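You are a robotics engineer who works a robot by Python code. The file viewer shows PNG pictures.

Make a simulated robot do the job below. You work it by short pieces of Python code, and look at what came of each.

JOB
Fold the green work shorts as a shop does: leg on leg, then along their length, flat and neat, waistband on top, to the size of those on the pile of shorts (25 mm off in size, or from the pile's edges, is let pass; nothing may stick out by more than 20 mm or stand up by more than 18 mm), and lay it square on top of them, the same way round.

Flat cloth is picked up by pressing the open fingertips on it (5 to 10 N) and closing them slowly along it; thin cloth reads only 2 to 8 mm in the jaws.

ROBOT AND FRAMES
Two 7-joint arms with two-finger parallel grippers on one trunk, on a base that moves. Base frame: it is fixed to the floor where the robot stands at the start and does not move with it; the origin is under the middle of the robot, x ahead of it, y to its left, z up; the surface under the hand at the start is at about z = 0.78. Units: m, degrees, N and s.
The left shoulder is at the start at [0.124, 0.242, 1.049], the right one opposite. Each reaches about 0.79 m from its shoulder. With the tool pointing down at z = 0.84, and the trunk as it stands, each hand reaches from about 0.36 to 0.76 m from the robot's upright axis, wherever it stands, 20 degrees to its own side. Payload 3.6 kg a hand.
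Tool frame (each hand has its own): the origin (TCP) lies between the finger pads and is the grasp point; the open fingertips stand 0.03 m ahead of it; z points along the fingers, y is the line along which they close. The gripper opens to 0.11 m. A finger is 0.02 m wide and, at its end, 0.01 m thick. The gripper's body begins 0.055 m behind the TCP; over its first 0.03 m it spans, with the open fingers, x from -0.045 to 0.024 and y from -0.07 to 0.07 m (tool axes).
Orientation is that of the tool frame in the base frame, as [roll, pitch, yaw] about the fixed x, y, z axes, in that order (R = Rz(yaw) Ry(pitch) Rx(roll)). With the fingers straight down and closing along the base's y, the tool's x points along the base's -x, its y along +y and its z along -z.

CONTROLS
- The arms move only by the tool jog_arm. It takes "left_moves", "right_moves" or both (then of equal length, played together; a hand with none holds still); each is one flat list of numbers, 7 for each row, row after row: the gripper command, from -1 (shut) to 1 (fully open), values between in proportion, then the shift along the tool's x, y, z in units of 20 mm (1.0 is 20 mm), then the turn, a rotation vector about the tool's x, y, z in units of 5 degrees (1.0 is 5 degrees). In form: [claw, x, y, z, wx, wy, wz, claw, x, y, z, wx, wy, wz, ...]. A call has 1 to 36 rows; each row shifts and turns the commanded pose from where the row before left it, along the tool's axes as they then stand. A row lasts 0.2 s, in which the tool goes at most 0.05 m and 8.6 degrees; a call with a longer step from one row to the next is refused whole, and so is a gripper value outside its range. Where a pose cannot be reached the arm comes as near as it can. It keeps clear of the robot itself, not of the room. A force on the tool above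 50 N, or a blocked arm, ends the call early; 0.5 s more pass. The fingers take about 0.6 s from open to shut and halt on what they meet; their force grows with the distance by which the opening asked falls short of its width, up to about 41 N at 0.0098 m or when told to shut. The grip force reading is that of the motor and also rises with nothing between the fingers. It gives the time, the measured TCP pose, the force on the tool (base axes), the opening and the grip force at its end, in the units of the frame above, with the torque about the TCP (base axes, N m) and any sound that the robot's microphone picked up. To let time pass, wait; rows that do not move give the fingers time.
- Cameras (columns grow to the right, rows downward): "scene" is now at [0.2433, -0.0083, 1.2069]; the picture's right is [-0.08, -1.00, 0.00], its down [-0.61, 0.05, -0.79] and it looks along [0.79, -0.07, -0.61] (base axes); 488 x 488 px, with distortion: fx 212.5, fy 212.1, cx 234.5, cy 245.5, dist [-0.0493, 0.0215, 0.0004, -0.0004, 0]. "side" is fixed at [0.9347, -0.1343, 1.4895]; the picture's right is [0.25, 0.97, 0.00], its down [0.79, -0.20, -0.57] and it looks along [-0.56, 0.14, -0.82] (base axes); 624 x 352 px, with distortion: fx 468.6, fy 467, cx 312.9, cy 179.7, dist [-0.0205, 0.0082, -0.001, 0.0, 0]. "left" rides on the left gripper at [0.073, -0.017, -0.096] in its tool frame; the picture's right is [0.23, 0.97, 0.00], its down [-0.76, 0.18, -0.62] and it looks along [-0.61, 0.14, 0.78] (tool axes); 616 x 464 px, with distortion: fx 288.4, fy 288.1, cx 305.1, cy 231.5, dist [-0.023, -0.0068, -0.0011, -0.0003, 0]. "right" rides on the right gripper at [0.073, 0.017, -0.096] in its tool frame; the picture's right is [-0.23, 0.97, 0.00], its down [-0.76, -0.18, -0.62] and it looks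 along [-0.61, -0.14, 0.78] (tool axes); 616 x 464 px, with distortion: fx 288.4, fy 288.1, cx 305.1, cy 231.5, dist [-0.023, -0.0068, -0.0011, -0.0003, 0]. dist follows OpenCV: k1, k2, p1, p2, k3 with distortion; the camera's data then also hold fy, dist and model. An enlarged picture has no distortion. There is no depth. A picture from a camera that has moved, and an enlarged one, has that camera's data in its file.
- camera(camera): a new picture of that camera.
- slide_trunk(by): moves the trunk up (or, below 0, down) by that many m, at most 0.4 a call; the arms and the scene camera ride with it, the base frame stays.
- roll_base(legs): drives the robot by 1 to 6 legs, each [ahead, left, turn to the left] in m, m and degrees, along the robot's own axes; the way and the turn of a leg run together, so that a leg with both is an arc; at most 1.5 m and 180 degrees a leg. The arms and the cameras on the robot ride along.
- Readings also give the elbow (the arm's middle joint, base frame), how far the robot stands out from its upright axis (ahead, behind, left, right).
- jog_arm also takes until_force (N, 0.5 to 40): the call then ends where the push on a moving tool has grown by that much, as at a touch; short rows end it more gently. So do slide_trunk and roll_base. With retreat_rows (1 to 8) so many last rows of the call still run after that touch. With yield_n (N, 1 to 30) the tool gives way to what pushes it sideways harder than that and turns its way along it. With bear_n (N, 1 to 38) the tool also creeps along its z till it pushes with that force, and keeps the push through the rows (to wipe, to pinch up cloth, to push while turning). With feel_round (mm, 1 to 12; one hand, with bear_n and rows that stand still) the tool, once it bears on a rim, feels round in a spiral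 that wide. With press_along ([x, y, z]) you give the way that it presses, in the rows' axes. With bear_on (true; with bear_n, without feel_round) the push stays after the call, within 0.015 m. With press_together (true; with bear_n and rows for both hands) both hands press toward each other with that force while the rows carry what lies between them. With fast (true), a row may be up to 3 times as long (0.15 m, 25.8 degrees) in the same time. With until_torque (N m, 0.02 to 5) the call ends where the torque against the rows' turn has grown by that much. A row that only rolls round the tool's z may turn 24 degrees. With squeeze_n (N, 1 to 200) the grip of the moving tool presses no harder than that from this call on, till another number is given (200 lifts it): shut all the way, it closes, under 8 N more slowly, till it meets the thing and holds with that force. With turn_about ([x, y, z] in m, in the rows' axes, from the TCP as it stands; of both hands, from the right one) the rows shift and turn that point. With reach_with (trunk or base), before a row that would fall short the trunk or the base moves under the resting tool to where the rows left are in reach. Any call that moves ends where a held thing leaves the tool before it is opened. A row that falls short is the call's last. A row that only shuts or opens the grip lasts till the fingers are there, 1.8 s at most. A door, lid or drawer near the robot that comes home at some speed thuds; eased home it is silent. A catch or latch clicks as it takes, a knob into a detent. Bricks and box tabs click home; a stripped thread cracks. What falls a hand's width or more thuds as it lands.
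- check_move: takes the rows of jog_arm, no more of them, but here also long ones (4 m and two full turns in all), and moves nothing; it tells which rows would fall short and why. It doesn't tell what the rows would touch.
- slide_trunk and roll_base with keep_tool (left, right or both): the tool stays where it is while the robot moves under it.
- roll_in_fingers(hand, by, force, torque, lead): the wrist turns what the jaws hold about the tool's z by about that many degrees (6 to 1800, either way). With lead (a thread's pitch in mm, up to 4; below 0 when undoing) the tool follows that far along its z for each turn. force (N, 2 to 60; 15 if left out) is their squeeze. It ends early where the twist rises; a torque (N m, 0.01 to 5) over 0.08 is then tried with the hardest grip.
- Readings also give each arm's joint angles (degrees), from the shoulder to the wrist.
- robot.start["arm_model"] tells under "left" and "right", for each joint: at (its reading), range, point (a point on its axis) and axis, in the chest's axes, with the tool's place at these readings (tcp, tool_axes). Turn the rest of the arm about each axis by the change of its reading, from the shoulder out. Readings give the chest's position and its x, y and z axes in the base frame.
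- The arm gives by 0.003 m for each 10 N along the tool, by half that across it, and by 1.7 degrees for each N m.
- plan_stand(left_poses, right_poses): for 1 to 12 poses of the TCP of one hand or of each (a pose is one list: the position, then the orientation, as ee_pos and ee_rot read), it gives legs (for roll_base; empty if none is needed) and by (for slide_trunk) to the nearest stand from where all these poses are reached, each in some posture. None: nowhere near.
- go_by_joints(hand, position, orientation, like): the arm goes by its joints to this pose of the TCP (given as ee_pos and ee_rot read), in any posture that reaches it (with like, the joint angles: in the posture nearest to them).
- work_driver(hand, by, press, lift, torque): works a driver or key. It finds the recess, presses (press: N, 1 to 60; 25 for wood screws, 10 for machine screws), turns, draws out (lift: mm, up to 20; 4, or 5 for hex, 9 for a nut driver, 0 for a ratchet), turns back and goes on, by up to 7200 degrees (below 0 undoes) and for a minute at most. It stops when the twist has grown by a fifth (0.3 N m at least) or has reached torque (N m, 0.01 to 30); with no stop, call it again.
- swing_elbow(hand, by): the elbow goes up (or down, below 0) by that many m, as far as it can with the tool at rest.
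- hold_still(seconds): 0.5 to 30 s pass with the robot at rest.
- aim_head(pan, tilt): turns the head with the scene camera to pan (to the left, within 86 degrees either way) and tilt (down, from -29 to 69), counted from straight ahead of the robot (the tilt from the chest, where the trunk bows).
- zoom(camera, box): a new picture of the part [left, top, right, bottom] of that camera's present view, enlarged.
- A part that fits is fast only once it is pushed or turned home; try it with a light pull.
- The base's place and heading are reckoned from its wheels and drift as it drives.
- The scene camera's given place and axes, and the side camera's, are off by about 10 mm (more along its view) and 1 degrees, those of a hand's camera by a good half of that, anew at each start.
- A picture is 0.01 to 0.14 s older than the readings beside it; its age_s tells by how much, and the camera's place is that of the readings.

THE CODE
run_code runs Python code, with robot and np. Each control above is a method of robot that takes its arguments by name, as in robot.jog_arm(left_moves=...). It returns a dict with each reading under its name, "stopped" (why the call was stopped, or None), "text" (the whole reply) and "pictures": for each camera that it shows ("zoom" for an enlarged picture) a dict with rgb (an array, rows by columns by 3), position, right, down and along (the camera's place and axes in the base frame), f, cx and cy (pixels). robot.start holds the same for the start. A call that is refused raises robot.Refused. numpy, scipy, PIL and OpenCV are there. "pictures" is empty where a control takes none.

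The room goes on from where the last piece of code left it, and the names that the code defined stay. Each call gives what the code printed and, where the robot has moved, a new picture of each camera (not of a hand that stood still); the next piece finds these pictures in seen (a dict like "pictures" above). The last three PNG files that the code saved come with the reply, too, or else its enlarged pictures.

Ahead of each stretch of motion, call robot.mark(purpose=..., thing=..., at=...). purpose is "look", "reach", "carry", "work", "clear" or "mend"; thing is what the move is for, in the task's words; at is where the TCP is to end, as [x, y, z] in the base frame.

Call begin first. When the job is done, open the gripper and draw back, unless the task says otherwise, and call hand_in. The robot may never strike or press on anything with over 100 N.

Request:
begin()

```text
The code runs in /workdir/runs/start0.
t: 0.0
left_ee_pos: [0.5277, 0.1235, 1.085]
left_ee_rot: [179.8, 0.1, -179.9]
left_force: [0.0, 0.0, 0.0]
left_wrist_torque: [0.0, 0.0, 0.0]
left_opening: 0.11
left_gripper_force: 0.0
left_joint angles: [140.1, 26.7, -95.6, 86.5, 163.6, -126.3, 105.9]
left_elbow: [0.369, 0.3559, 1.206]
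right_ee_pos: [0.3761, -0.1624, 1.0251]
right_ee_rot: [179.8, 0.1, 179.5]
right_force: [0.0, 0.0, 0.0]
right_wrist_torque: [0.0, 0.0, 0.0]
right_opening: 0.11
right_gripper_force: 0.1
right_joint angles: [128.5, 44.9, -76.6, 129.0, -104.5, 126.6, -135.2]
right_elbow: [0.3451, -0.442, 1.144]
trunk travel left (down, up): [-0.168, 0.595]
robot x, y, heading: [0.0024, -0.0023, 0.2]
stands out: [0.58, 0.27, 0.42, 0.51]
chest position: [0.1051, 0.0001, 1.0542]
chest axes: [[0.9567, 0.0, -0.291], [0.0, 1.0, 0.0], [0.291, 0.0, 0.9567]]
head pan, tilt: [-4.8, 37.9]
at 0 s; pictures: scene, right, left, side
```

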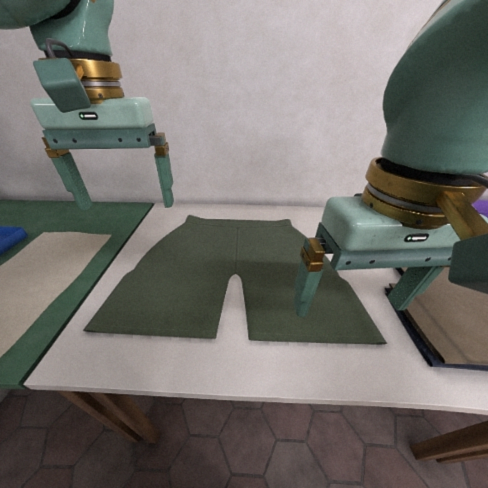

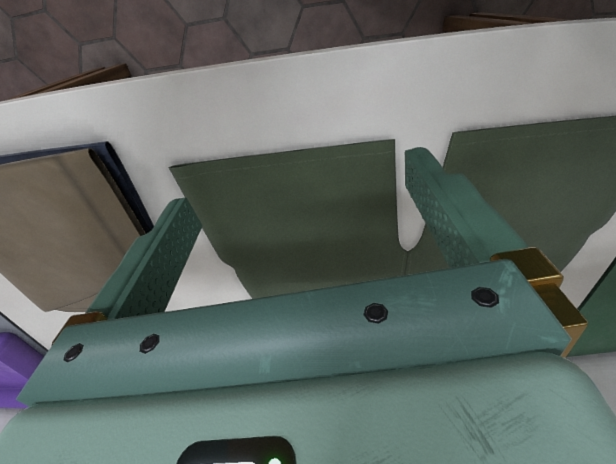

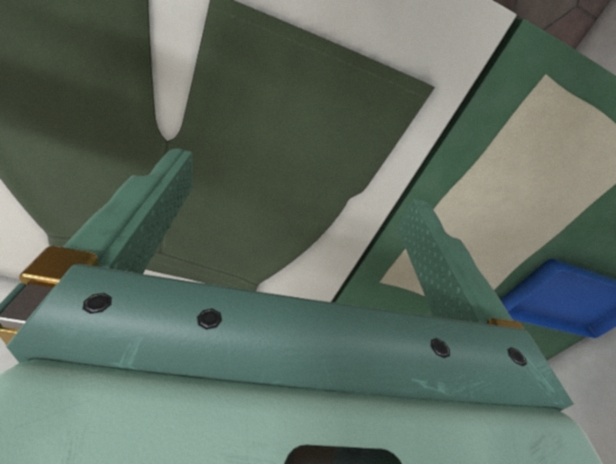

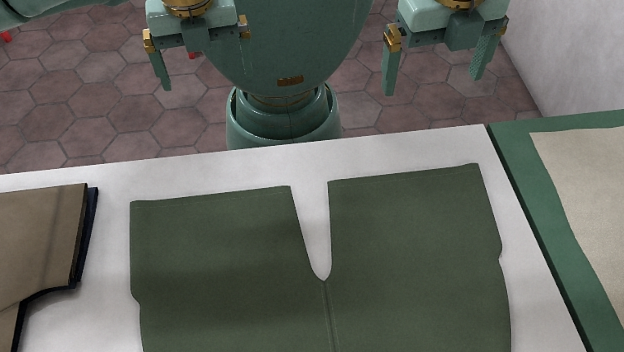

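```python
import os, json
from PIL import Image
print(robot.start.keys())
for k,v in robot.start['pictures'].items():
    print(k, {a:(b if a!='rgb' else b.shape) for a,b in v.items()})
    Image.fromarray(v['rgb']).save(f'start_{k}.png')
print(robot.start['arm_model'])
print(os.getcwd())
z1=robot.zoom(camera='scene',box=[40,160,290,410])
z2=robot.zoom(camera='scene',box=[238,160,488,410])
z3=robot.zoom(camera='side',box=[0,150,200,350])
for i,z in enumerate([z1,z2,z3]):
    p=z['pictures']['zoom']
    print({a:(b if a!='rgb' else b.shape) for a,b in p.items()})
    Image.fromarray(p['rgb']).save(f'z{i}.png')
```

```text
dict_keys(['stopped', 'text', 't', 'left_ee_pos', 'left_ee_rot', 'left_force', 'left_wrist_torque', 'left_opening', 'left_gripper_force', 'left_joint angles', 'left_elbow', 'right_ee_pos', 'right_ee_rot', 'right_force', 'right_wrist_torque', 'right_opening', 'right_gripper_force', 'right_joint angles', 'right_elbow', 'trunk travel left (down, up)', 'robot x, y, heading', 'stands out', 'chest position', 'chest axes', 'head pan, tilt', 'pictures', 'arm_model'])
scene {'position': array([ 0.2433, -0.0083,  1.2069]), 'right': array([-0.0834, -0.9965,  0.    ]), 'down': array([-0.6126,  0.0513, -0.7887]), 'along': array([ 0.7859, -0.0658, -0.6148]), 'f': 212.5, 'cx': 234.5, 'cy': 245.5, 'fy': 212.1, 'dist': array([-0.0493,  0.0215,  0.0004, -0.0004,  0.    ]), 'model': 'radial', 'age_s': 0.105, 'rgb': (488, 488, 3)}
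right {'position': array([ 0.3038, -0.1455,  1.1204]), 'right': array([0.2353, 0.972 , 0.0043]), 'down': array([ 0.7586, -0.1864,  0.6243]), 'along': array([ 0.6076, -0.1436, -0.7812]), 'f': 288.4, 'cx': 305.1, 'cy': 231.5, 'fy': 288.1, 'dist': array([-0.023 , -0.0068, -0.0011, -0.0003,  0.    ]), 'model': 'radial', 'age_s': 0.082, 'rgb': (464, 616, 3)}
left {'position': array([0.4551, 0.1059, 1.1811]), 'right': array([-0.2298,  0.9732,  0.0031]), 'down': array([0.7593, 0.1773, 0.6261]), 'along': array([ 0.6088,  0.1463, -0.7798]), 'f': 288.4, 'cx': 305.1, 'cy': 231.5, 'fy': 288.1, 'dist': array([-0.023 , -0.0068, -0.0011, -0.0003,  0.    ]), 'model': 'radial', 'age_s': 0.097, 'rgb': (464, 616, 3)}
side {'position': array([ 0.9347, -0.1343,  1.4895]), 'right': array([0.2505, 0.9681, 0.    ]), 'down': array([ 0.7922, -0.205 , -0.5747]), 'along': array([-0.5564,  0.144 , -0.8183]), 'f': 468.6, 'cx': 312.9, 'cy': 179.7, 'fy': 467.0, 'dist': array([-0.0205,  0.0082, -0.001 ,  0.    ,  0.    ]), 'model': 'radial', 'age_s': 0.098, 'rgb': (352, 624, 3)}
{'left': {'at': [140.11, 26.68, -95.64, 86.5, 163.64, -126.34, 105.94], 'range': [[-66.0, 170.0], [-23.0, 147.0], [-147.0, 147.0], [2.0, 144.0], [-164.0, 164.0], [-164.0, 164.0], [-172.0, 172.0]], 'point': [[0.0192, 0.1737, 0.0001], [0.0192, 0.2417, 0.0001], [0.0728, 0.2838, 0.0643], [0.2084, 0.3559, 0.2223], [0.2609, 0.2913, 0.2714], [0.3385, 0.1229, 0.3343], [0.3547, 0.1231, 0.2818]], 'axis': [[0.0, -1.0, 0.0], [-0.7677, 0.0, 0.6408], [-0.5726, -0.4491, -0.6859], [0.7357, 0.0878, -0.6716], [-0.3961, 0.8601, -0.3215], [-0.9434, 0.2346, 0.2343], [-0.2936, -0.0037, 0.9559]], 'slides': [False, False, False, False, False, False, False], 'tcp': [0.3943, 0.1236, 0.1527], 'tool_axes': [[-0.9559, -0.0015, -0.2936], [-0.0025, 1.0, 0.0031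], [0.2936, 0.0037, -0.9559]]}, 'right': {'at': [128.46, 44.92, -76.62, 128.98, -104.47, 126.55, -135.25], 'range': [[-66.0, 170.0], [-23.0, 147.0], [-147.0, 147.0], [2.0, 144.0], [-164.0, 164.0], [-164.0, 164.0], [-172.0, 172.0]], 'point': [[0.0192, -0.1736, 0.0001], [0.0192, -0.2417, 0.0001], [0.0711, -0.3078, 0.0414], [0.2036, -0.4419, 0.1554], [0.2195, -0.355, 0.1946], [0.2111, -0.1631, 0.233], [0.2272, -0.1629, 0.1804]], 'axis': [[0.0, -1.0, 0.0], [0.6224, 0.0, -0.7827], [0.5542, -0.7061, 0.4408], [-0.7334, -0.1639, 0.6597], [-0.0427, 0.9797, 0.1959], [-0.4315, 0.6223, -0.6531], [0.2931, 0.0035, -0.9561]], 'slides': [False, False, False, False, False, False, False], 'tcp': [0.2668, -0.1624, 0.0513], 'tool_axes': [[-0.9561, 0.0093, -0.293], [0.0079, 1.0, 0.006], [0.2931, 0.0035, -0.9561]]}}
/workdir/runs/start0
{'position': array([ 0.2433, -0.0083,  1.2069]), 'right': array([-0.0834, -0.9965,  0.    ]), 'down': array([-0.6126,  0.0513, -0.7887]), 'along': array([ 0.7859, -0.0658, -0.6148]), 'f': 403.6, 'cx': 379.7, 'cy': 167.3, 'age_s': 0.105, 'rgb': (488, 488, 3)}
{'position': array([ 0.2433, -0.0083,  1.2069]), 'right': array([-0.0834, -0.9965,  0.    ]), 'down': array([-0.6126,  0.0513, -0.7887]), 'along': array([ 0.7859, -0.0658, -0.6148]), 'f': 403.0, 'cx': -6.3, 'cy': 166.6, 'age_s': 0.105, 'rgb': (488, 488, 3)}
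{'position': array([ 0.9347, -0.1343,  1.4895]), 'right': array([0.2505, 0.9681, 0.    ]), 'down': array([ 0.7922, -0.205 , -0.5747]), 'along': array([-0.5564,  0.144 , -0.8183]), 'f': 809.8, 'cx': 561.8, 'cy': 51.4, 'age_s': 0.098, 'rgb': (350, 624, 3)}
at 0 s; pictures: z0.png, z1.png, z2.png
```

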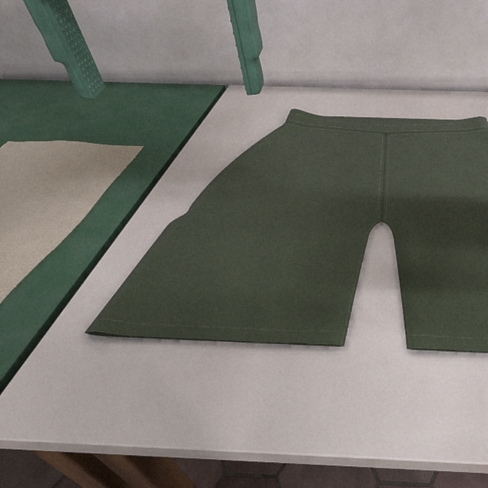

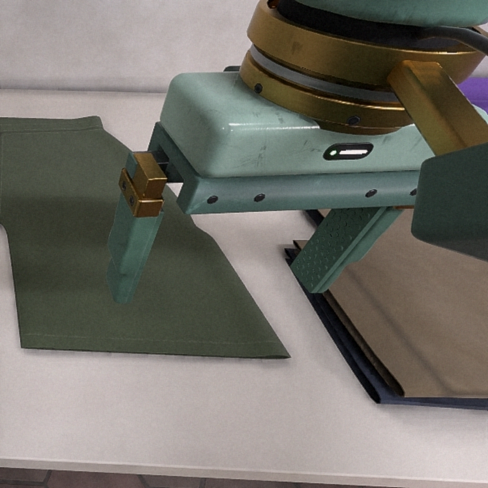

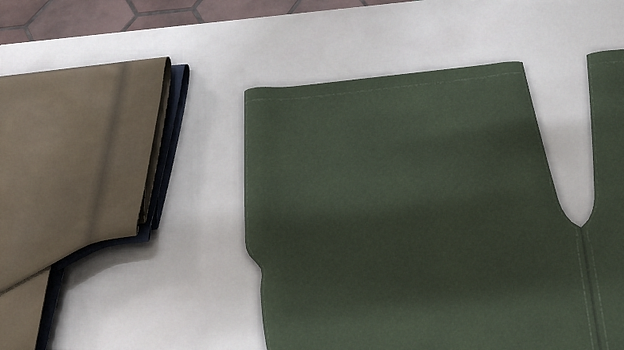

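```python
import cv2
from scipy.spatial.transform import Rotation as Rot
def proj(p, X):
    X=np.asarray(X,float); d=X-p['position']
    x=d@p['right']; y=d@p['down']; z=d@p['along']
    xn=x/z; yn=y/z
    if 'dist' in p and p['dist'] is not None:
        k1,k2,p1,p2,k3=p['dist']; r2=xn*xn+yn*yn
        f=1+k1*r2+k2*r2*r2+k3*r2**3
        xd=xn*f+2*p1*xn*yn+p2*(r2+2*xn*xn); yd=yn*f+p1*(r2+2*yn*yn)+2*p2*xn*yn
    else: xd,yd=xn,yn
    u=p['f']*xd+p['cx']; v=p.get('fy',p['f'])*yd+p['cy']
    return np.stack([u,v],-1), z
def ray(p,uv):
    K=np.array([[p['f'],0,p['cx']],[0,p.get('fy',p['f']),p['cy']],[0,0,1]])
    d=p.get('dist'); d=np.zeros(5) if d is None else np.array(d,float)
    n=cv2.undistortPoints(np.array(uv,float).reshape(-1,1,2),K,d).reshape(-1,2)
    r=n[:,:1]*p['right']+n[:,1:]*p['down']+p['along']
    return r
def unp(p,uv,z=0.78):
    r=ray(p,uv); t=(z-p['position'][2])/r[:,2]
    return p['position']+r*t[:,None]
def ortho(p,xr=(0.25,1.05),yr=(-0.8,0.5),z=0.78,res=0.001,grid=True,gain=1.0):
    xs=np.arange(xr[1],xr[0],-res); ys=np.arange(yr[1],yr[0],-res)
    X,Y=np.meshgrid(xs,ys,indexing='ij')
    P=np.stack([X,Y,np.full_like(X,z)],-1)
    uv,zz=proj(p,P)
    d=P-p['position']; rr=np.hypot(d@p['right'],d@p['down'])/np.maximum(zz,1e-6)
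    uv[(zz<=0)|(rr>1.9)]=-10
    im=cv2.remap(np.ascontiguousarray(p['rgb']),uv[...,0].astype('f'),uv[...,1].astype('f'),cv2.INTER_CUBIC)
    if gain!=1: im=np.clip(im.astype(float)*gain,0,255).astype('uint8')
    if grid:
        ov=im.copy()
        for x in np.arange(np.ceil(xr[0]*20)/20,xr[1],0.05):
            r=int(round((xr[1]-x)/res)); cv2.line(ov,(0,r),(im.shape[1],r),(255,255,0),1)
        for y in np.arange(np.ceil(yr[0]*20)/20,yr[1],0.05):
            c=int(round((yr[1]-y)/res)); cv2.line(ov,(c,0),(c,im.shape[0]),(255,255,0),1)
        im=cv2.addWeighted(im,0.75,ov,0.25,0)
        for x in np.arange(np.ceil(xr[0]*20)/20,xr[1],0.05):
            r=int(round((xr[1]-x)/res)); cv2.putText(im,f'{x:.2f}',(0,r),0,0.4,(255,60,60),1)
        for y in np.arange(np.ceil(yr[0]*20)/20,yr[1],0.05):
            c=int(round((yr[1]-y)/res)); cv2.putText(im,f'{y:.2f}',(c-15,12),0,0.35,(255,60,60),1)
    return im
def save(im,n): Image.fromarray(im).save(n)
S=robot.start['pictures']
save(ortho(S['scene']),'o_scene.png'); save(ortho(S['side']),'o_side.png')
save(np.vstack([ortho(S['right']),ortho(S['left'])]),'o_hands.png')
```

```text
at 0 s; pictures: o_scene.png, o_side.png, o_hands.png
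```

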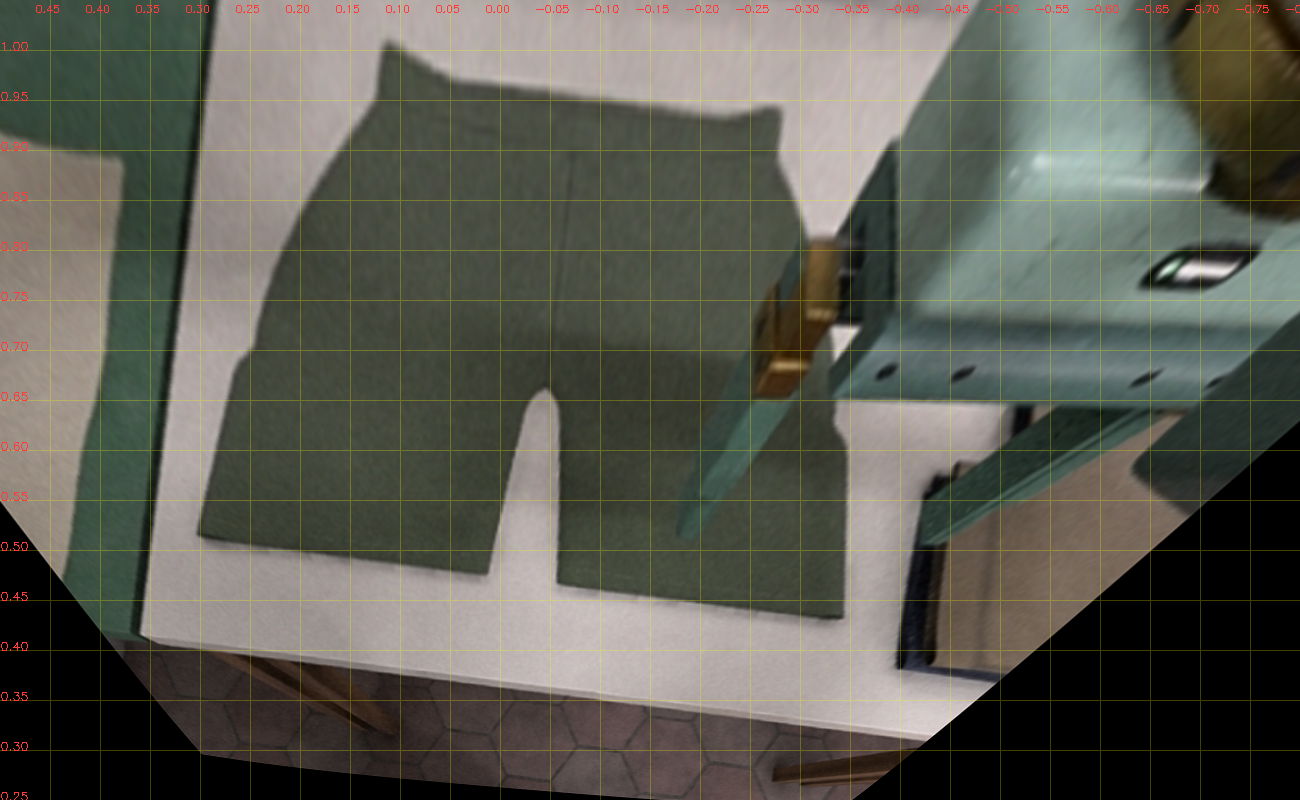

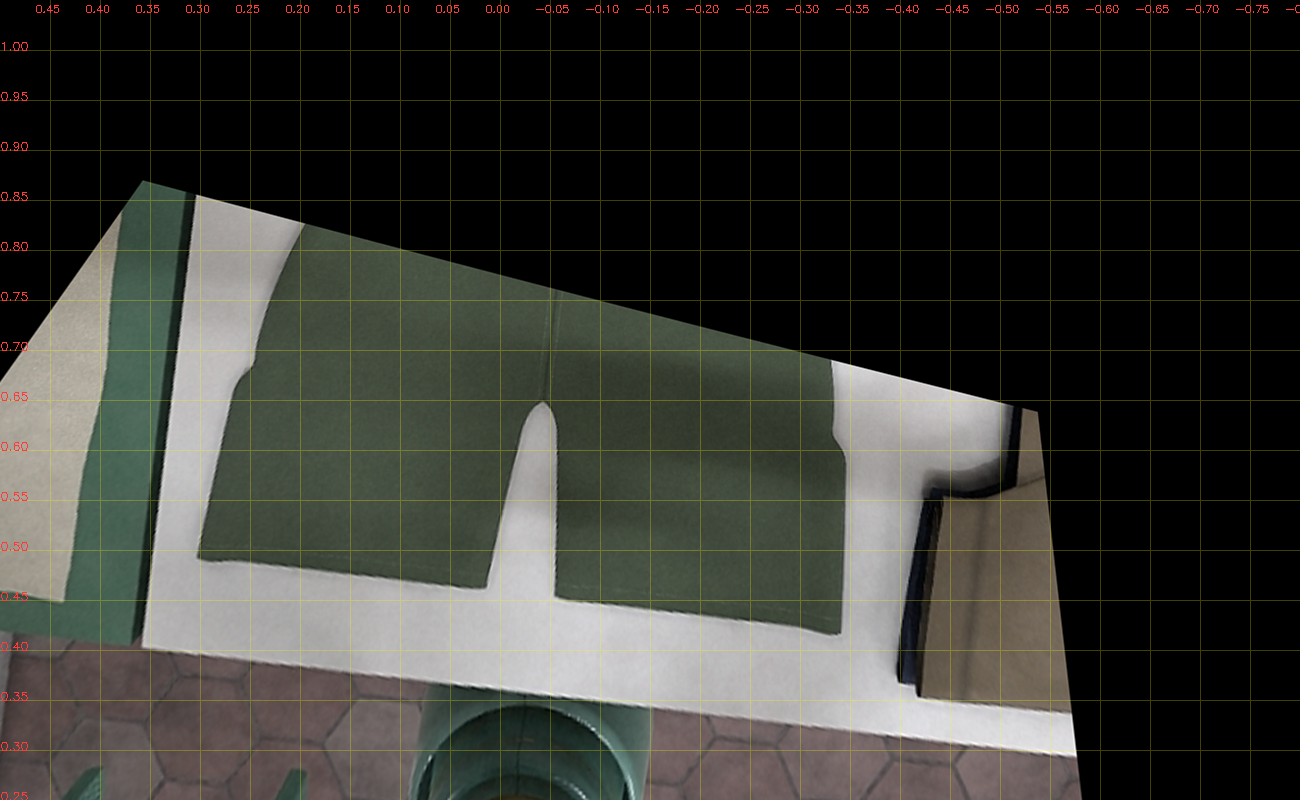

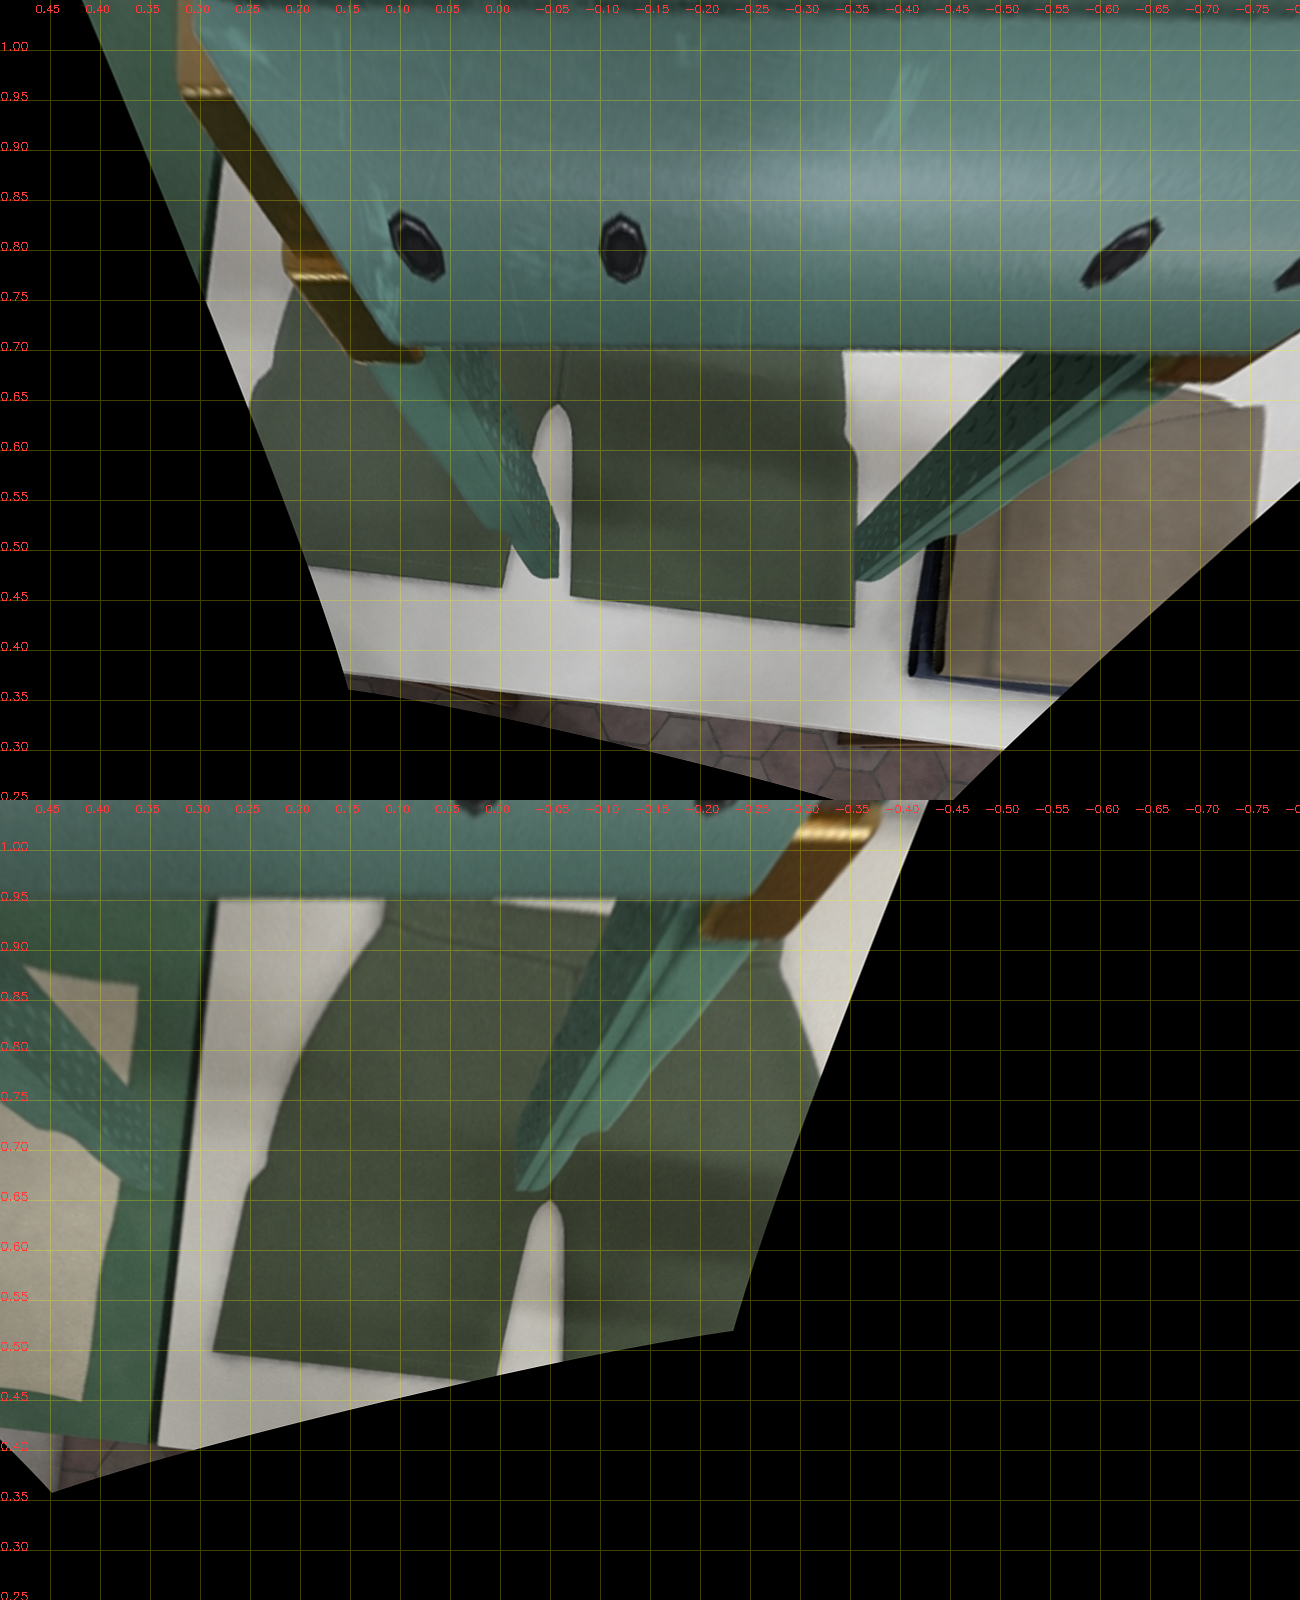

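```python
z1=robot.zoom(camera='right',box=[0,120,240,330])
z2=robot.zoom(camera='side',box=[0,170,130,352])
z3=robot.zoom(camera='scene',box=[370,250,488,390])
for i,z in enumerate([z1,z2,z3]):
    p=z['pictures']['zoom']
    im=np.clip(255*(p['rgb']/255.)**0.65,0,255).astype('uint8')
    save(cv2.resize(im,None,fx=1.8,fy=1.8,interpolation=cv2.INTER_CUBIC),f'z{i}.png')
```

```text
at 0 s; pictures: z0.png, z1.png, z2.png
```

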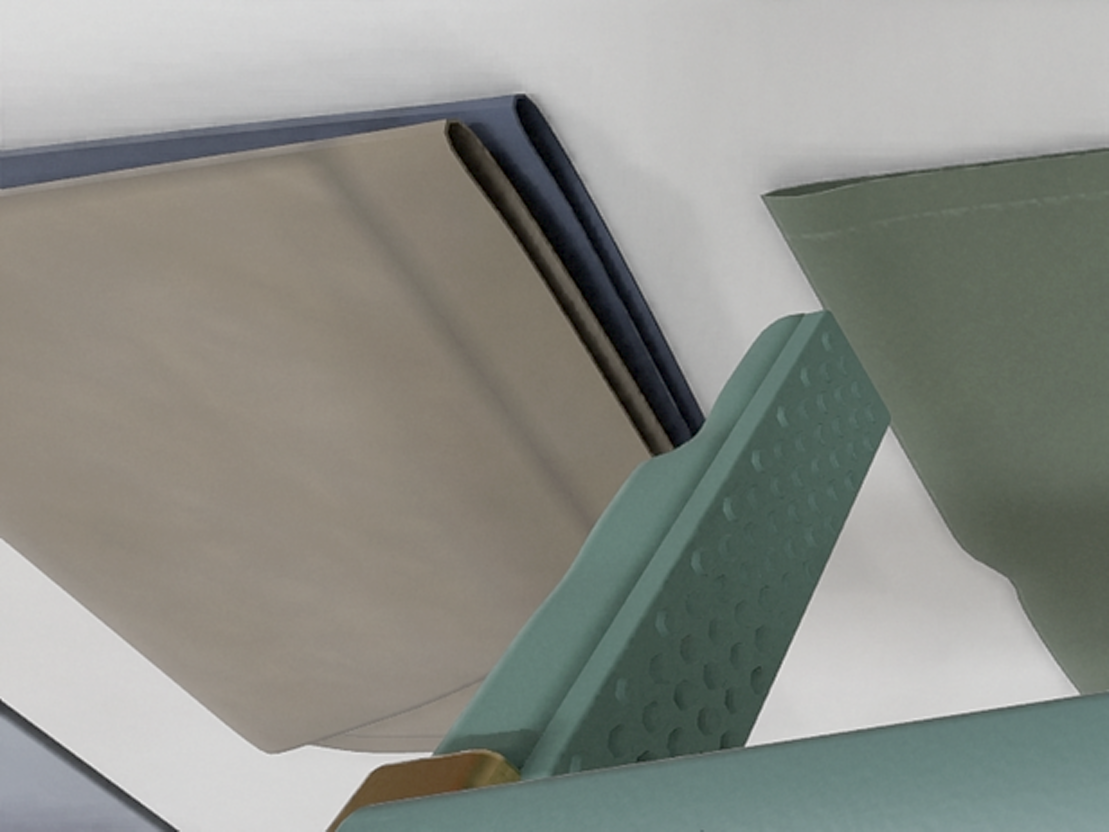

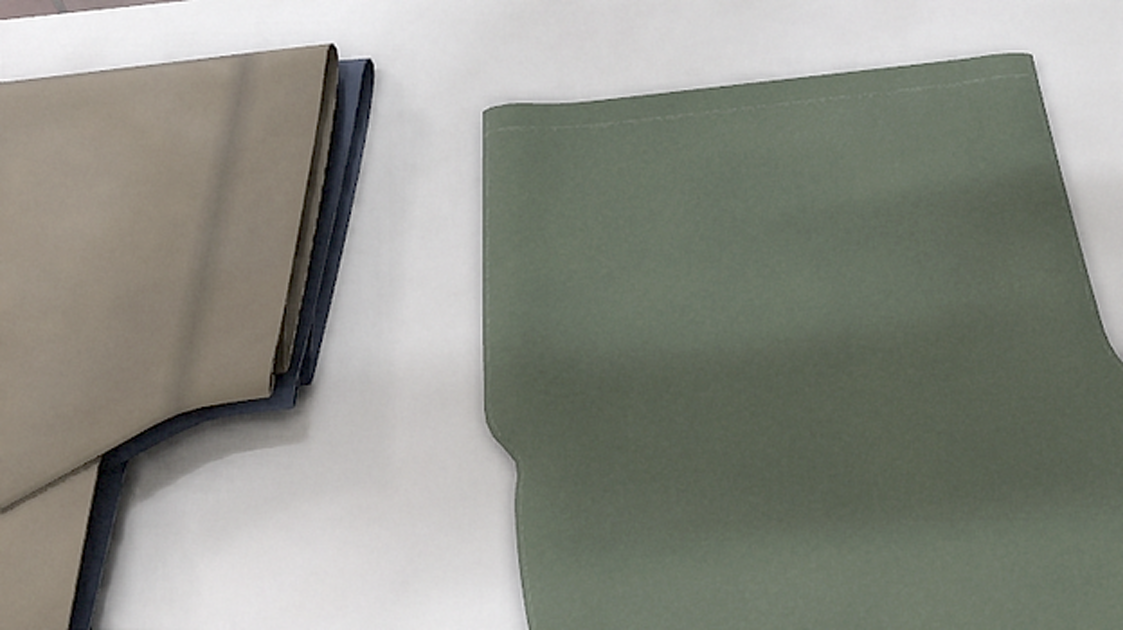

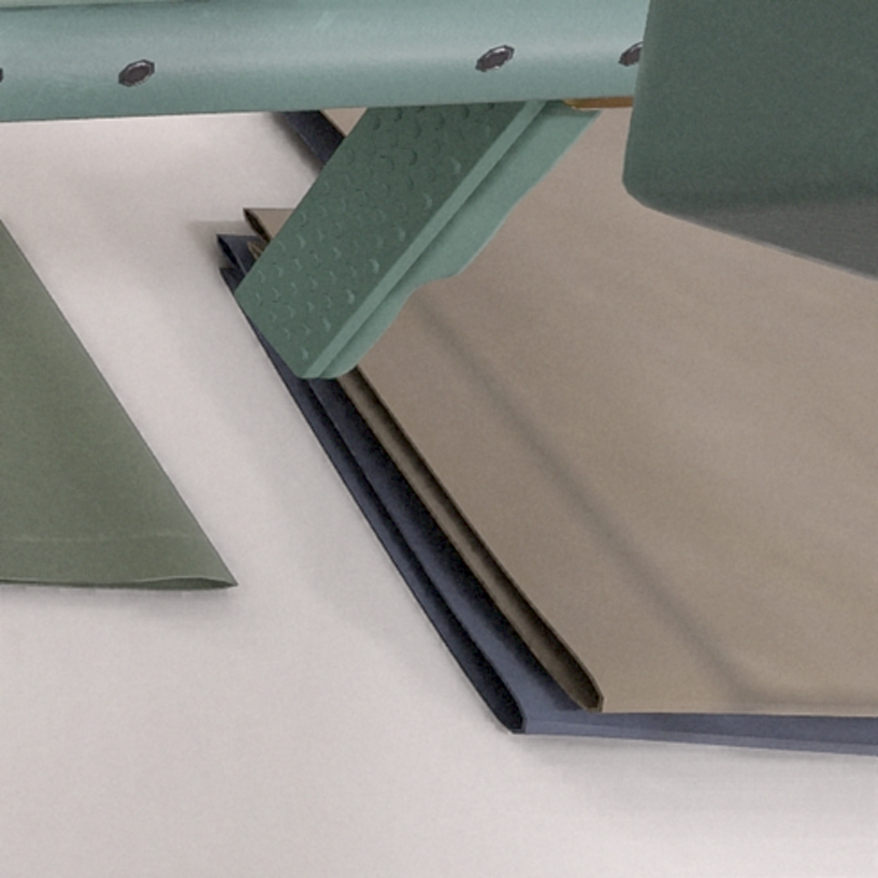

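```python
def zoom(cam,box): return robot.zoom(camera=cam,box=[int(b) for b in box])['pictures']['zoom']
def zoom_at(cam,p,X,half=40):
    uv,_=proj(p,np.array(X)); H,W=p['rgb'].shape[:2]
    hx=half*W/H
    l=int(np.clip(uv[0]-hx,0,W-2*hx)); t=int(np.clip(uv[1]-half,0,H-2*half))
    return zoom(cam,[l,t,l+2*hx,t+2*half])
def gam(im,g=0.65): return np.clip(255*(im/255.)**g,0,255).astype('uint8')
feat={'hemLO':(0.497,0.297),'hemLI':(0.465,0.008),'crotch':(0.65,-0.045),'hemRI':(0.456,-0.06),'hemRO':(0.423,-0.345),'tabL':(0.406,0.355),'beige1':(0.45,0.43),'navy':(0.372,-0.402),'wL':(0.99,0.112),'wR':(0.935,-0.28)}
Z0={}
rows=[]
for cam in ['scene','side','left','right']:
    tiles=[]
    for n,xy in feat.items():
        X=np.array([*xy,0.78]); uv,zz=proj(S[cam],X); H,W=S[cam]['rgb'].shape[:2]
        if zz>0 and 0<uv[0]<W and 0<uv[1]<H:
            p=zoom_at(cam,S[cam],X,40); Z0[cam,n]=p
            t=ortho(p,(xy[0]-0.04,xy[0]+0.04-1e-9),(xy[1]-0.04,xy[1]+0.04-1e-9),res=0.0004,grid=False)[:200,:200]
            t=gam(t)
        else: t=np.zeros((200,200,3),'uint8')
        t=np.ascontiguousarray(t)
        for k in range(0,200,25):
            cv2.line(t,(k,0),(k,6),(255,0,0),1); cv2.line(t,(0,k),(6,k),(255,0,0),1)
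        cv2.drawMarker(t,(100,100),(255,0,0),cv2.MARKER_CROSS,10,1)
        cv2.putText(t,cam+' '+n,(10,190),0,0.45,(255,0,0),1)
        tiles.append(t)
    rows.append(tiles)
save(np.vstack([np.hstack(r[:5]) for r in rows]),'f1.png'); save(np.vstack([np.hstack(r[5:]) for r in rows]),'f2.png')
p=zoom('scene',[170,190,310,260]); save(cv2.resize(gam(p['rgb']),None,fx=2,fy=2,interpolation=cv2.INTER_CUBIC),'f3.png')
```

```text
at 0 s; pictures: f1.png, f2.png, f3.png
```

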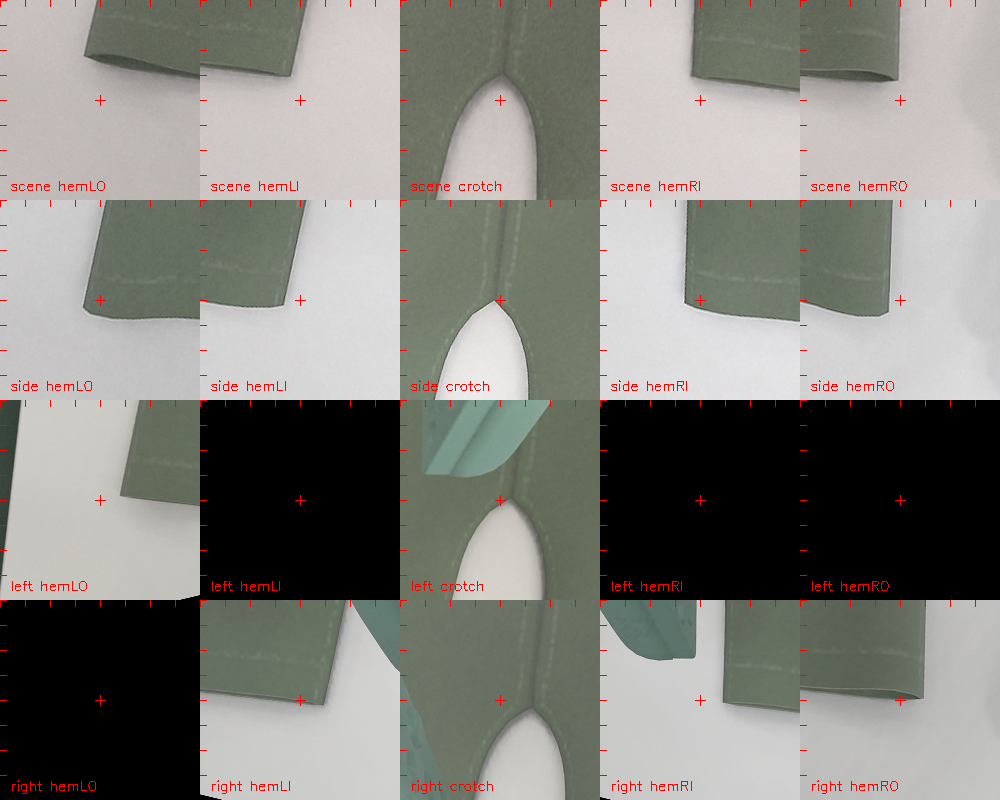

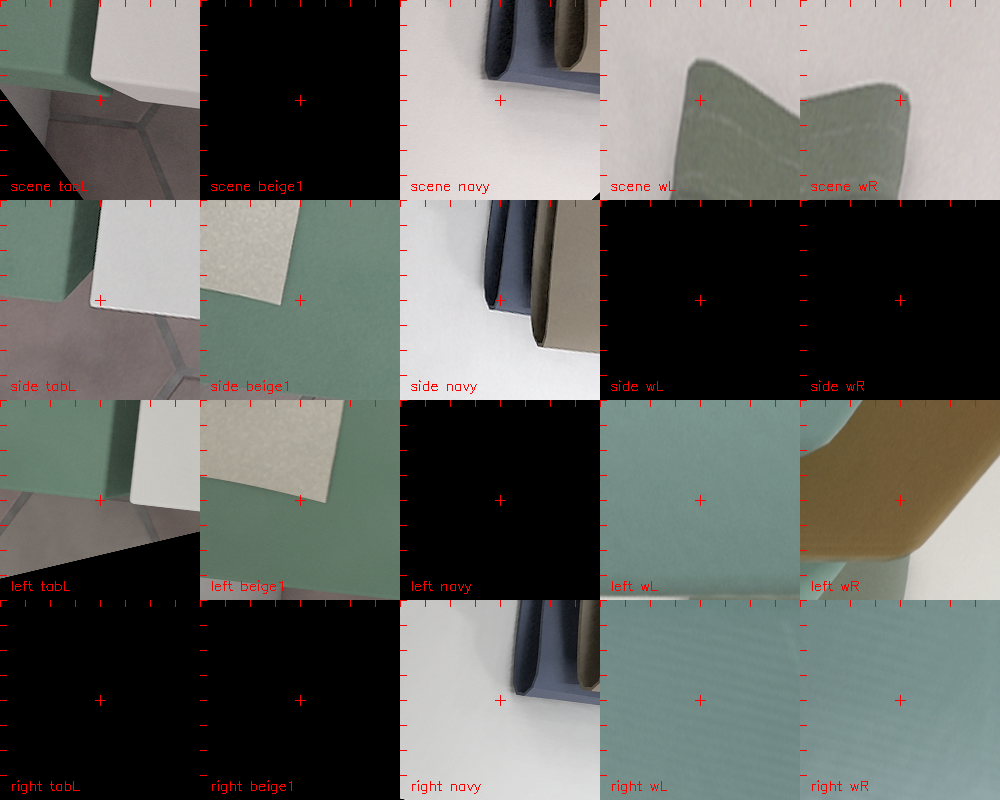

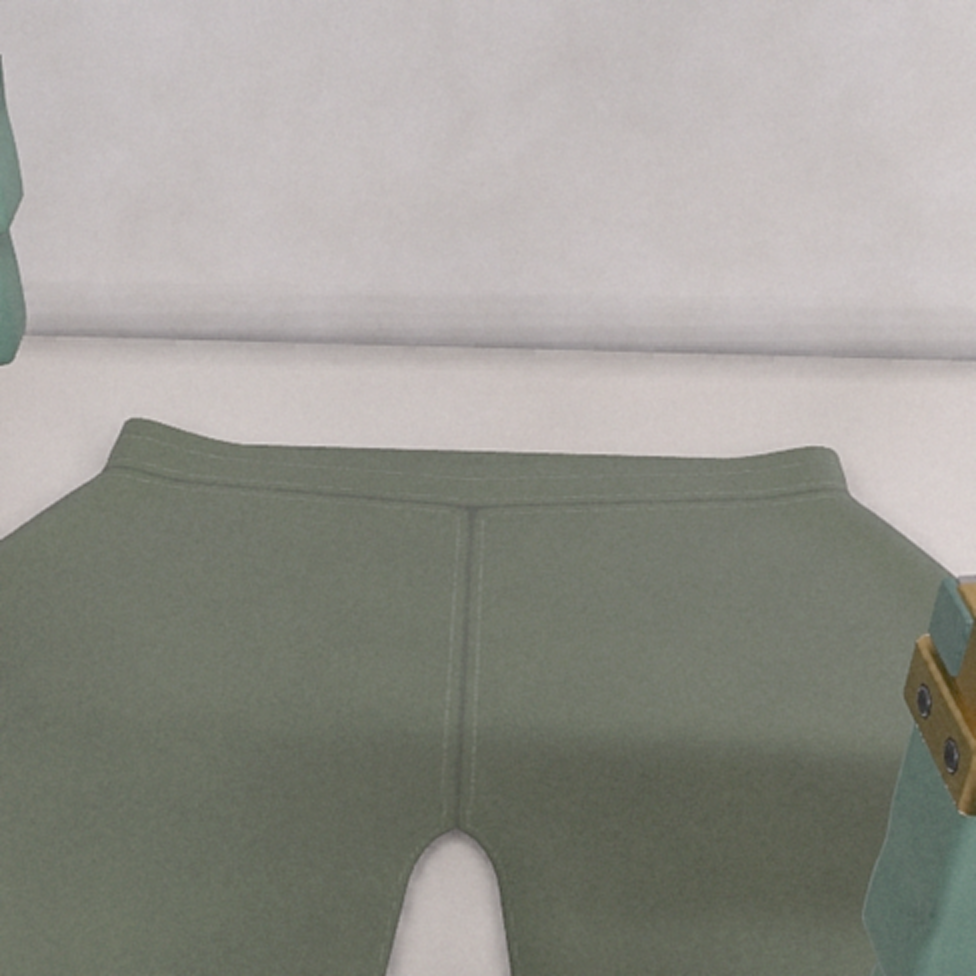

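```python
from scipy.optimize import least_squares
tile={('scene','hemLO'):(85,56),('scene','hemLI'):(91,76),('scene','crotch'):(103,74),('scene','hemRI'):(92,76),('scene','hemRO'):(99,80),('scene','tabL'):(91,78),
('side','hemLO'):(83,107),('side','hemLI'):(83,105),('side','crotch'):(95,100),('side','hemRI'):(85,102),('side','hemRO'):(88,112),('side','tabL'):(89,107),('side','beige1'):(80,104),
('left','hemLO'):(120,95),('left','crotch'):(110,100),('left','tabL'):(130,103),('left','beige1'):(126,102),
('right','hemLI'):(124,105),('right','crotch'):(132,107),('right','hemRI'):(123,102),('right','hemRO'):(123,98)}
OBS=[] # (cam, picture, name, uv)
for (cam,n),(u,v) in tile.items():
    X=np.array([feat[n][0]+0.04-v*0.0004,feat[n][1]+0.04-u*0.0004,0.78])
    OBS.append((cam,Z0[cam,n],n,proj(Z0[cam,n],X)[0]))
def corr(p,e):
    q=dict(p); R=np.stack([p['right'],p['down'],p['along']],1)
    q['position']=p['position']+R@e[:3]; R2=R@Rot.from_rotvec(e[3:6]).as_matrix()
    q['right'],q['down'],q['along']=R2.T; return q
cams=['scene','side','left','right']; names=sorted({o[2] for o in OBS})
sig={'scene':[.008,.008,.014]+[np.radians(.8)]*3,'side':[.008,.008,.014]+[np.radians(.8)]*3,'left':[.005,.005,.008]+[np.radians(.5)]*3,'right':[.005,.005,.008]+[np.radians(.5)]*3}
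def res(x):
    E={c:x[6*i:6*i+6] for i,c in enumerate(cams)}; zt=x[24]; P={n:x[25+3*i:28+3*i] for i,n in enumerate(names)}
    r=[E[c]/sig[c] for c in cams]+[[(zt-0.78)/0.005]]
    for n in names:
        r.append([(P[n][2]-zt-(0 if n=='tabL' else 0.004))/(0.05 if n=='beige1' else 0.0015 if n!='tabL' else 0.0005)])
    for c,p,n,uv in OBS:
        u,z=proj(corr(p,E[c]),P[n]); r.append((u-uv)*z/p['f']/0.0008)
    return np.concatenate(r)
x0=np.r_[np.zeros(24),0.78,np.concatenate([[*feat[n],0.78] for n in names])]
sol=least_squares(res,x0); x=sol.x
E={c:x[6*i:6*i+6] for i,c in enumerate(cams)}
np.set_printoptions(precision=4,suppress=True,linewidth=160)
print(sol.cost,x[24])
for c in cams: print(c,E[c][:3],np.degrees(E[c][3:]))
PT={n:x[25+3*i:28+3*i] for i,n in enumerate(names)}
for n in names: print(n,PT[n])
pw=corr(p,E['scene'])
for n,uv,z in [('wbL',(105,470),.786),('wbR',(850,495),.786),('wtopL',(125,422),.80),('wtopR',(835,452),.795),('wmid',(475,451),.783),('seamtop',(472,512),.785),('crotch',(458,828),.784),('tabfarL',(30,336),.78),('tabfarR',(970,359),.78)]:
    print(n,unp(pw,np.array(uv)/2,z))
save(ortho(corr(S['scene'],E['scene']),xr=(0.3,1.2),z=0.784),'o_scene.png')
```

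```text
6.021504251395571 0.7788164878282855
scene [ 0.0046  0.0081 -0.0023] [ 0.2574  0.0907 -0.6272]
side [-0.0023  0.0006  0.0042] [-0.2065 -0.4529 -0.0365]
left [-0.0012  0.0021 -0.004 ] [-0.0622 -0.0808  0.126 ]
right [ 0.0038  0.0016 -0.0017] [-0.0589  0.2424  0.1938]
beige1 [0.4499 0.4227 0.7793]
crotch [ 0.6509 -0.0518  0.7817]
hemLI [0.4658 0.0044 0.7818]
hemLO [0.4993 0.2874 0.7849]
hemRI [ 0.4578 -0.0635  0.7815]
hemRO [ 0.4245 -0.347   0.7846]
tabL [0.4046 0.3455 0.7788]
wbL [[0.9265 0.1152 0.786 ]]
wbR [[ 0.8766 -0.2795  0.786 ]]
wtopL [[0.953  0.1053 0.8   ]]
wtopR [[ 0.9058 -0.2783  0.795 ]]
wmid [[ 0.939 -0.086  0.783]]
seamtop [[ 0.8744 -0.0784  0.785 ]]
crotch [[ 0.6478 -0.0522  0.784 ]]
tabfarL [[1.1022 0.1812 0.78  ]]
tabfarR [[ 1.0361 -0.4048  0.78  ]]
at 0 s; pictures: o_scene.png
```

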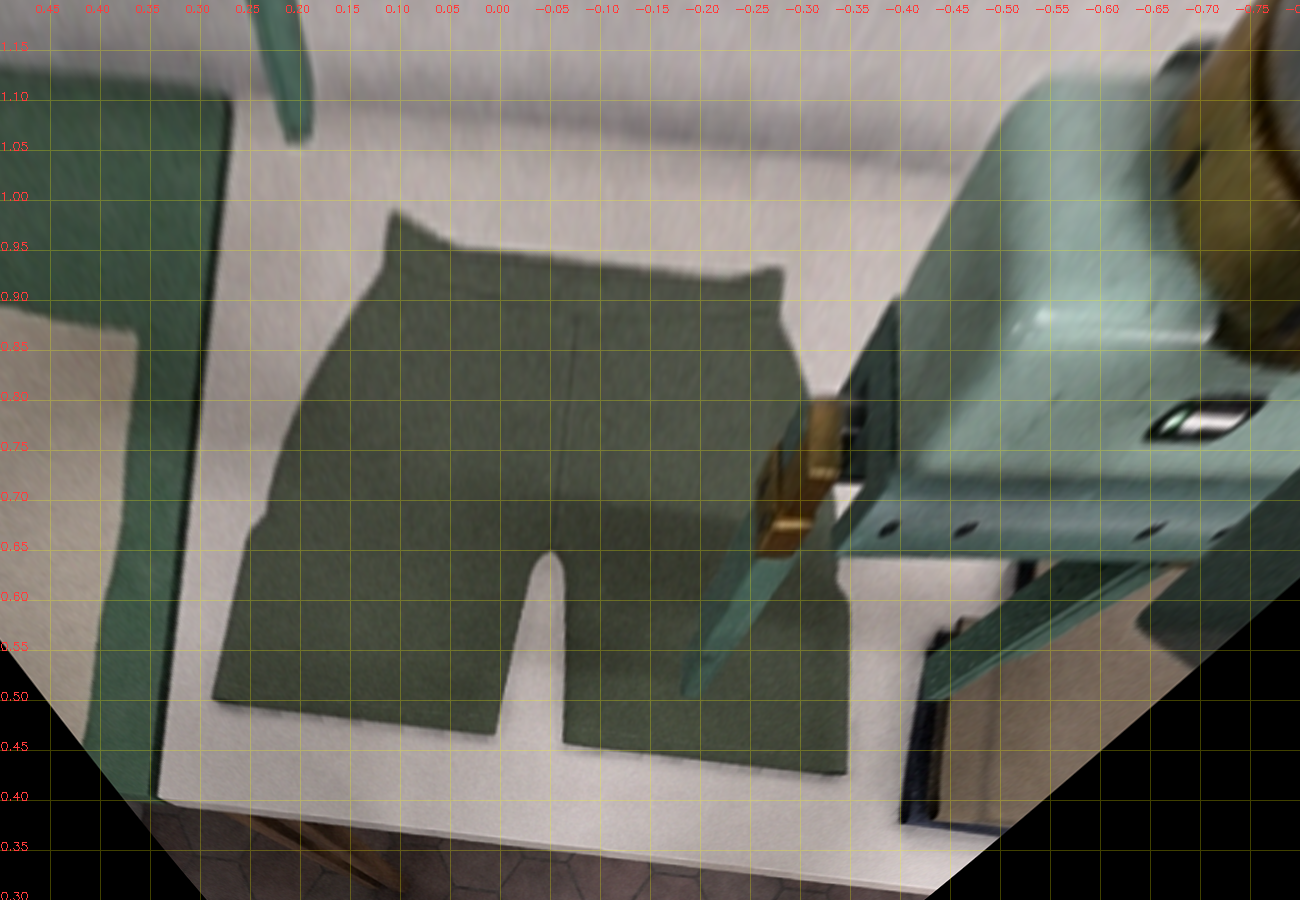

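```python
AM=robot.start['arm_model']
ZT=0.779
O_S=np.array([0.4618,-0.0297,ZT]); TH_S=np.radians(-6.72)
def Rz(a): return Rot.from_euler('z',a,degrees=True).as_matrix()
def Rx(a): return Rot.from_euler('x',a,degrees=True).as_matrix()
def Ry(a): return Rot.from_euler('y',a,degrees=True).as_matrix()
R_S=Rz(np.degrees(TH_S))
def W(a,b,h=0): return O_S+R_S@np.array([a,b,h])
def toS(X): return (np.asarray(X)-O_S)@R_S
DOWN=np.diag([-1.,1,-1])
def eul(R): return Rot.from_matrix(R).as_euler('xyz',degrees=True)
def mat(e): return Rot.from_euler('xyz',e,degrees=True).as_matrix()
def rod(ax,th):
    K=np.array([[0,-ax[2],ax[1]],[ax[2],0,-ax[0]],[-ax[1],ax[0],0]]); return np.eye(3)+np.sin(th)*K+(1-np.cos(th))*K@K
ARM={}
for h in ['left','right']:
    m=AM[h]; ax=np.array(m['axis']); ax/=np.linalg.norm(ax,axis=1)[:,None]
    T=np.array(m['tool_axes']).T; u,_,vt=np.linalg.svd(T)
    ARM[h]=dict(q0=np.radians(m['at']),ax=ax,pt=np.array(m['point']),tcp=np.array(m['tcp']),T=u@vt,rng=np.radians(m['range']))
def fk(h,q):
    A=ARM[h]; R=np.eye(3); t=np.zeros(3); axs=[];pts=[]
    for i in range(7):
        axs.append(R@A['ax'][i]); pts.append(R@A['pt'][i]+t)
        Ri=rod(A['ax'][i],q[i]-A['q0'][i]); t=t+R@(A['pt'][i]-Ri@A['pt'][i]); R=R@Ri
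    return R@A['tcp']+t,R@A['T'],np.array(axs),np.array(pts)
CH_P=np.array(robot.start['chest position']); CH_R=np.array(robot.start['chest axes']).T
for h in ['left','right']:
    p_,R_,_,pts=fk(h,ARM[h]['q0']); print(CH_P+CH_R@p_,eul(CH_R@R_)); print(CH_P+pts@CH_R.T)
def ik(h,p,R,q,it=60,marg=np.radians(2)):
    q=q.copy(); A=ARM[h]; lo,hi=A['rng'][:,0]+marg,A['rng'][:,1]-marg
    for k in range(it):
        pp,RR,axs,pts=fk(h,q); e=np.r_[p-pp,0.2*Rot.from_matrix(R@RR.T).as_rotvec()]
        if np.linalg.norm(e)<2e-4: break
        J=np.vstack([np.cross(axs,pp-pts).T,0.2*axs.T]); w=np.ones(7)
        for _ in range(3):
            Jw=J*w; dq=w*(Jw.T@np.linalg.solve(Jw@Jw.T+3e-4*np.eye(6),e))
            bad=((q+dq>hi)&(dq>0)&(q>=hi-1e-6))|((q+dq<lo)&(dq<0)&(q<=lo+1e-6))
            if not bad.any(): break
            w[bad]=0
        dq*=min(1,0.3/max(abs(dq).max(),1e-9)); q=np.clip(q+dq,lo,hi)
    return q,np.linalg.norm(e)
def pose6(p,R): return [*map(float,p),*map(float,eul(R))]
for tilt in [0,25,40]:
    far=pose6(W(0.46,-0.18,0.03),R_S@Ry(-tilt)@DOWN); near=pose6(W(0.025,-0.30,0.03),R_S@DOWN)
    r=robot.plan_stand(left_poses=[far],right_poses=[near]); print(tilt,r['text'])
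    r=robot.plan_stand(left_poses=[near],right_poses=[far]); print(tilt,'swap',r['text'])
```

```text
[0.5268 0.1237 1.0855] [ 179.7883    0.156  -179.9146]
[[0.1235 0.1738 1.0487]
 [0.1235 0.2418 1.0487]
 [0.1935 0.2839 1.0945]
 [0.3692 0.356  1.2062]
 [0.4337 0.2914 1.2379]
 [0.5262 0.123  1.2755]
 [0.5264 0.1232 1.2206]]
[ 0.3753 -0.1623  1.0256] [179.8006   0.1214 179.4668]
[[ 0.1235 -0.1735  1.0487]
 [ 0.1235 -0.2416  1.0487]
 [ 0.1852 -0.3077  1.0731]
 [ 0.3451 -0.4418  1.1436]
 [ 0.3717 -0.3549  1.1765]
 [ 0.3749 -0.163   1.2157]
 [ 0.375  -0.1628  1.1607]]
0 legs: [[0.225, -0.15, 0.0], [0.0, 0.0, -60.0]]
by: 0.1
0 swap legs: None
by: None
25 legs: [[0.15, 0.0, 0.0], [0.0, 0.0, -60.0]]
by: 0.0
25 swap legs: [[0.225, -0.15, 0.0]]
by: 0.1
40 legs: [[0.15, -0.15, 0.0], [0.0, 0.0, -30.0]]
by: 0.0
40 swap legs: [[0.15, -0.15, 0.0]]
by: 0.0
at 0 s; pictures: scene, side
```

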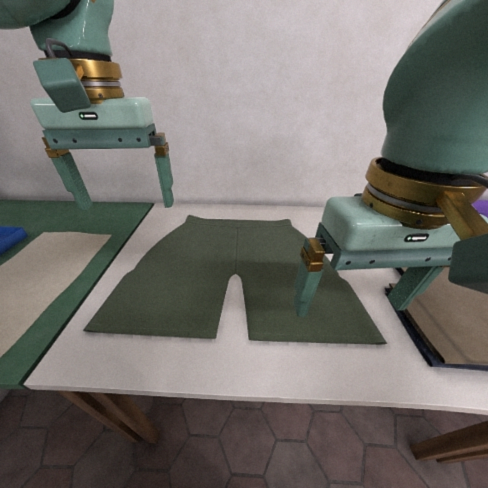

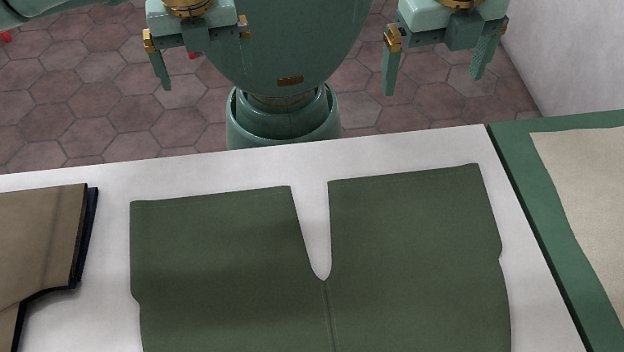

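```python
p=zoom('side',[130,0,430,170]); save(cv2.resize(gam(p['rgb']),None,fx=2,fy=2,interpolation=cv2.INTER_CUBIC),'z0.png')
pS=corr(p,E['side'])
p=zoom('scene',[0,330,244,488]); save(cv2.resize(gam(p['rgb'],0.5),None,fx=1.5,fy=1.5,interpolation=cv2.INTER_CUBIC),'z1.png')
for n,uv in [('legL foot',(150,442)),('legR foot',(416,458))]:
    print(n,unp(corr(S['scene'],E['scene']),uv,0.0), toS(unp(corr(S['scene'],E['scene']),uv,0.0)))
print(toS(PT['tabL']), toS([0,0,0]))
print([m for m in dir(robot) if not m.startswith('_')])
```

```text
legL foot [[0.4468 0.3193 0.    ]] [[-0.0557  0.3448 -0.779 ]]
legR foot [[ 0.3198 -0.7753  0.    ]] [[-0.0538 -0.7571 -0.779 ]]
[-0.1007  0.3659 -0.0002] [-0.4621 -0.0245 -0.779 ]
['Refused', 'start']
at 0 s; pictures: z0.png, z1.png
```

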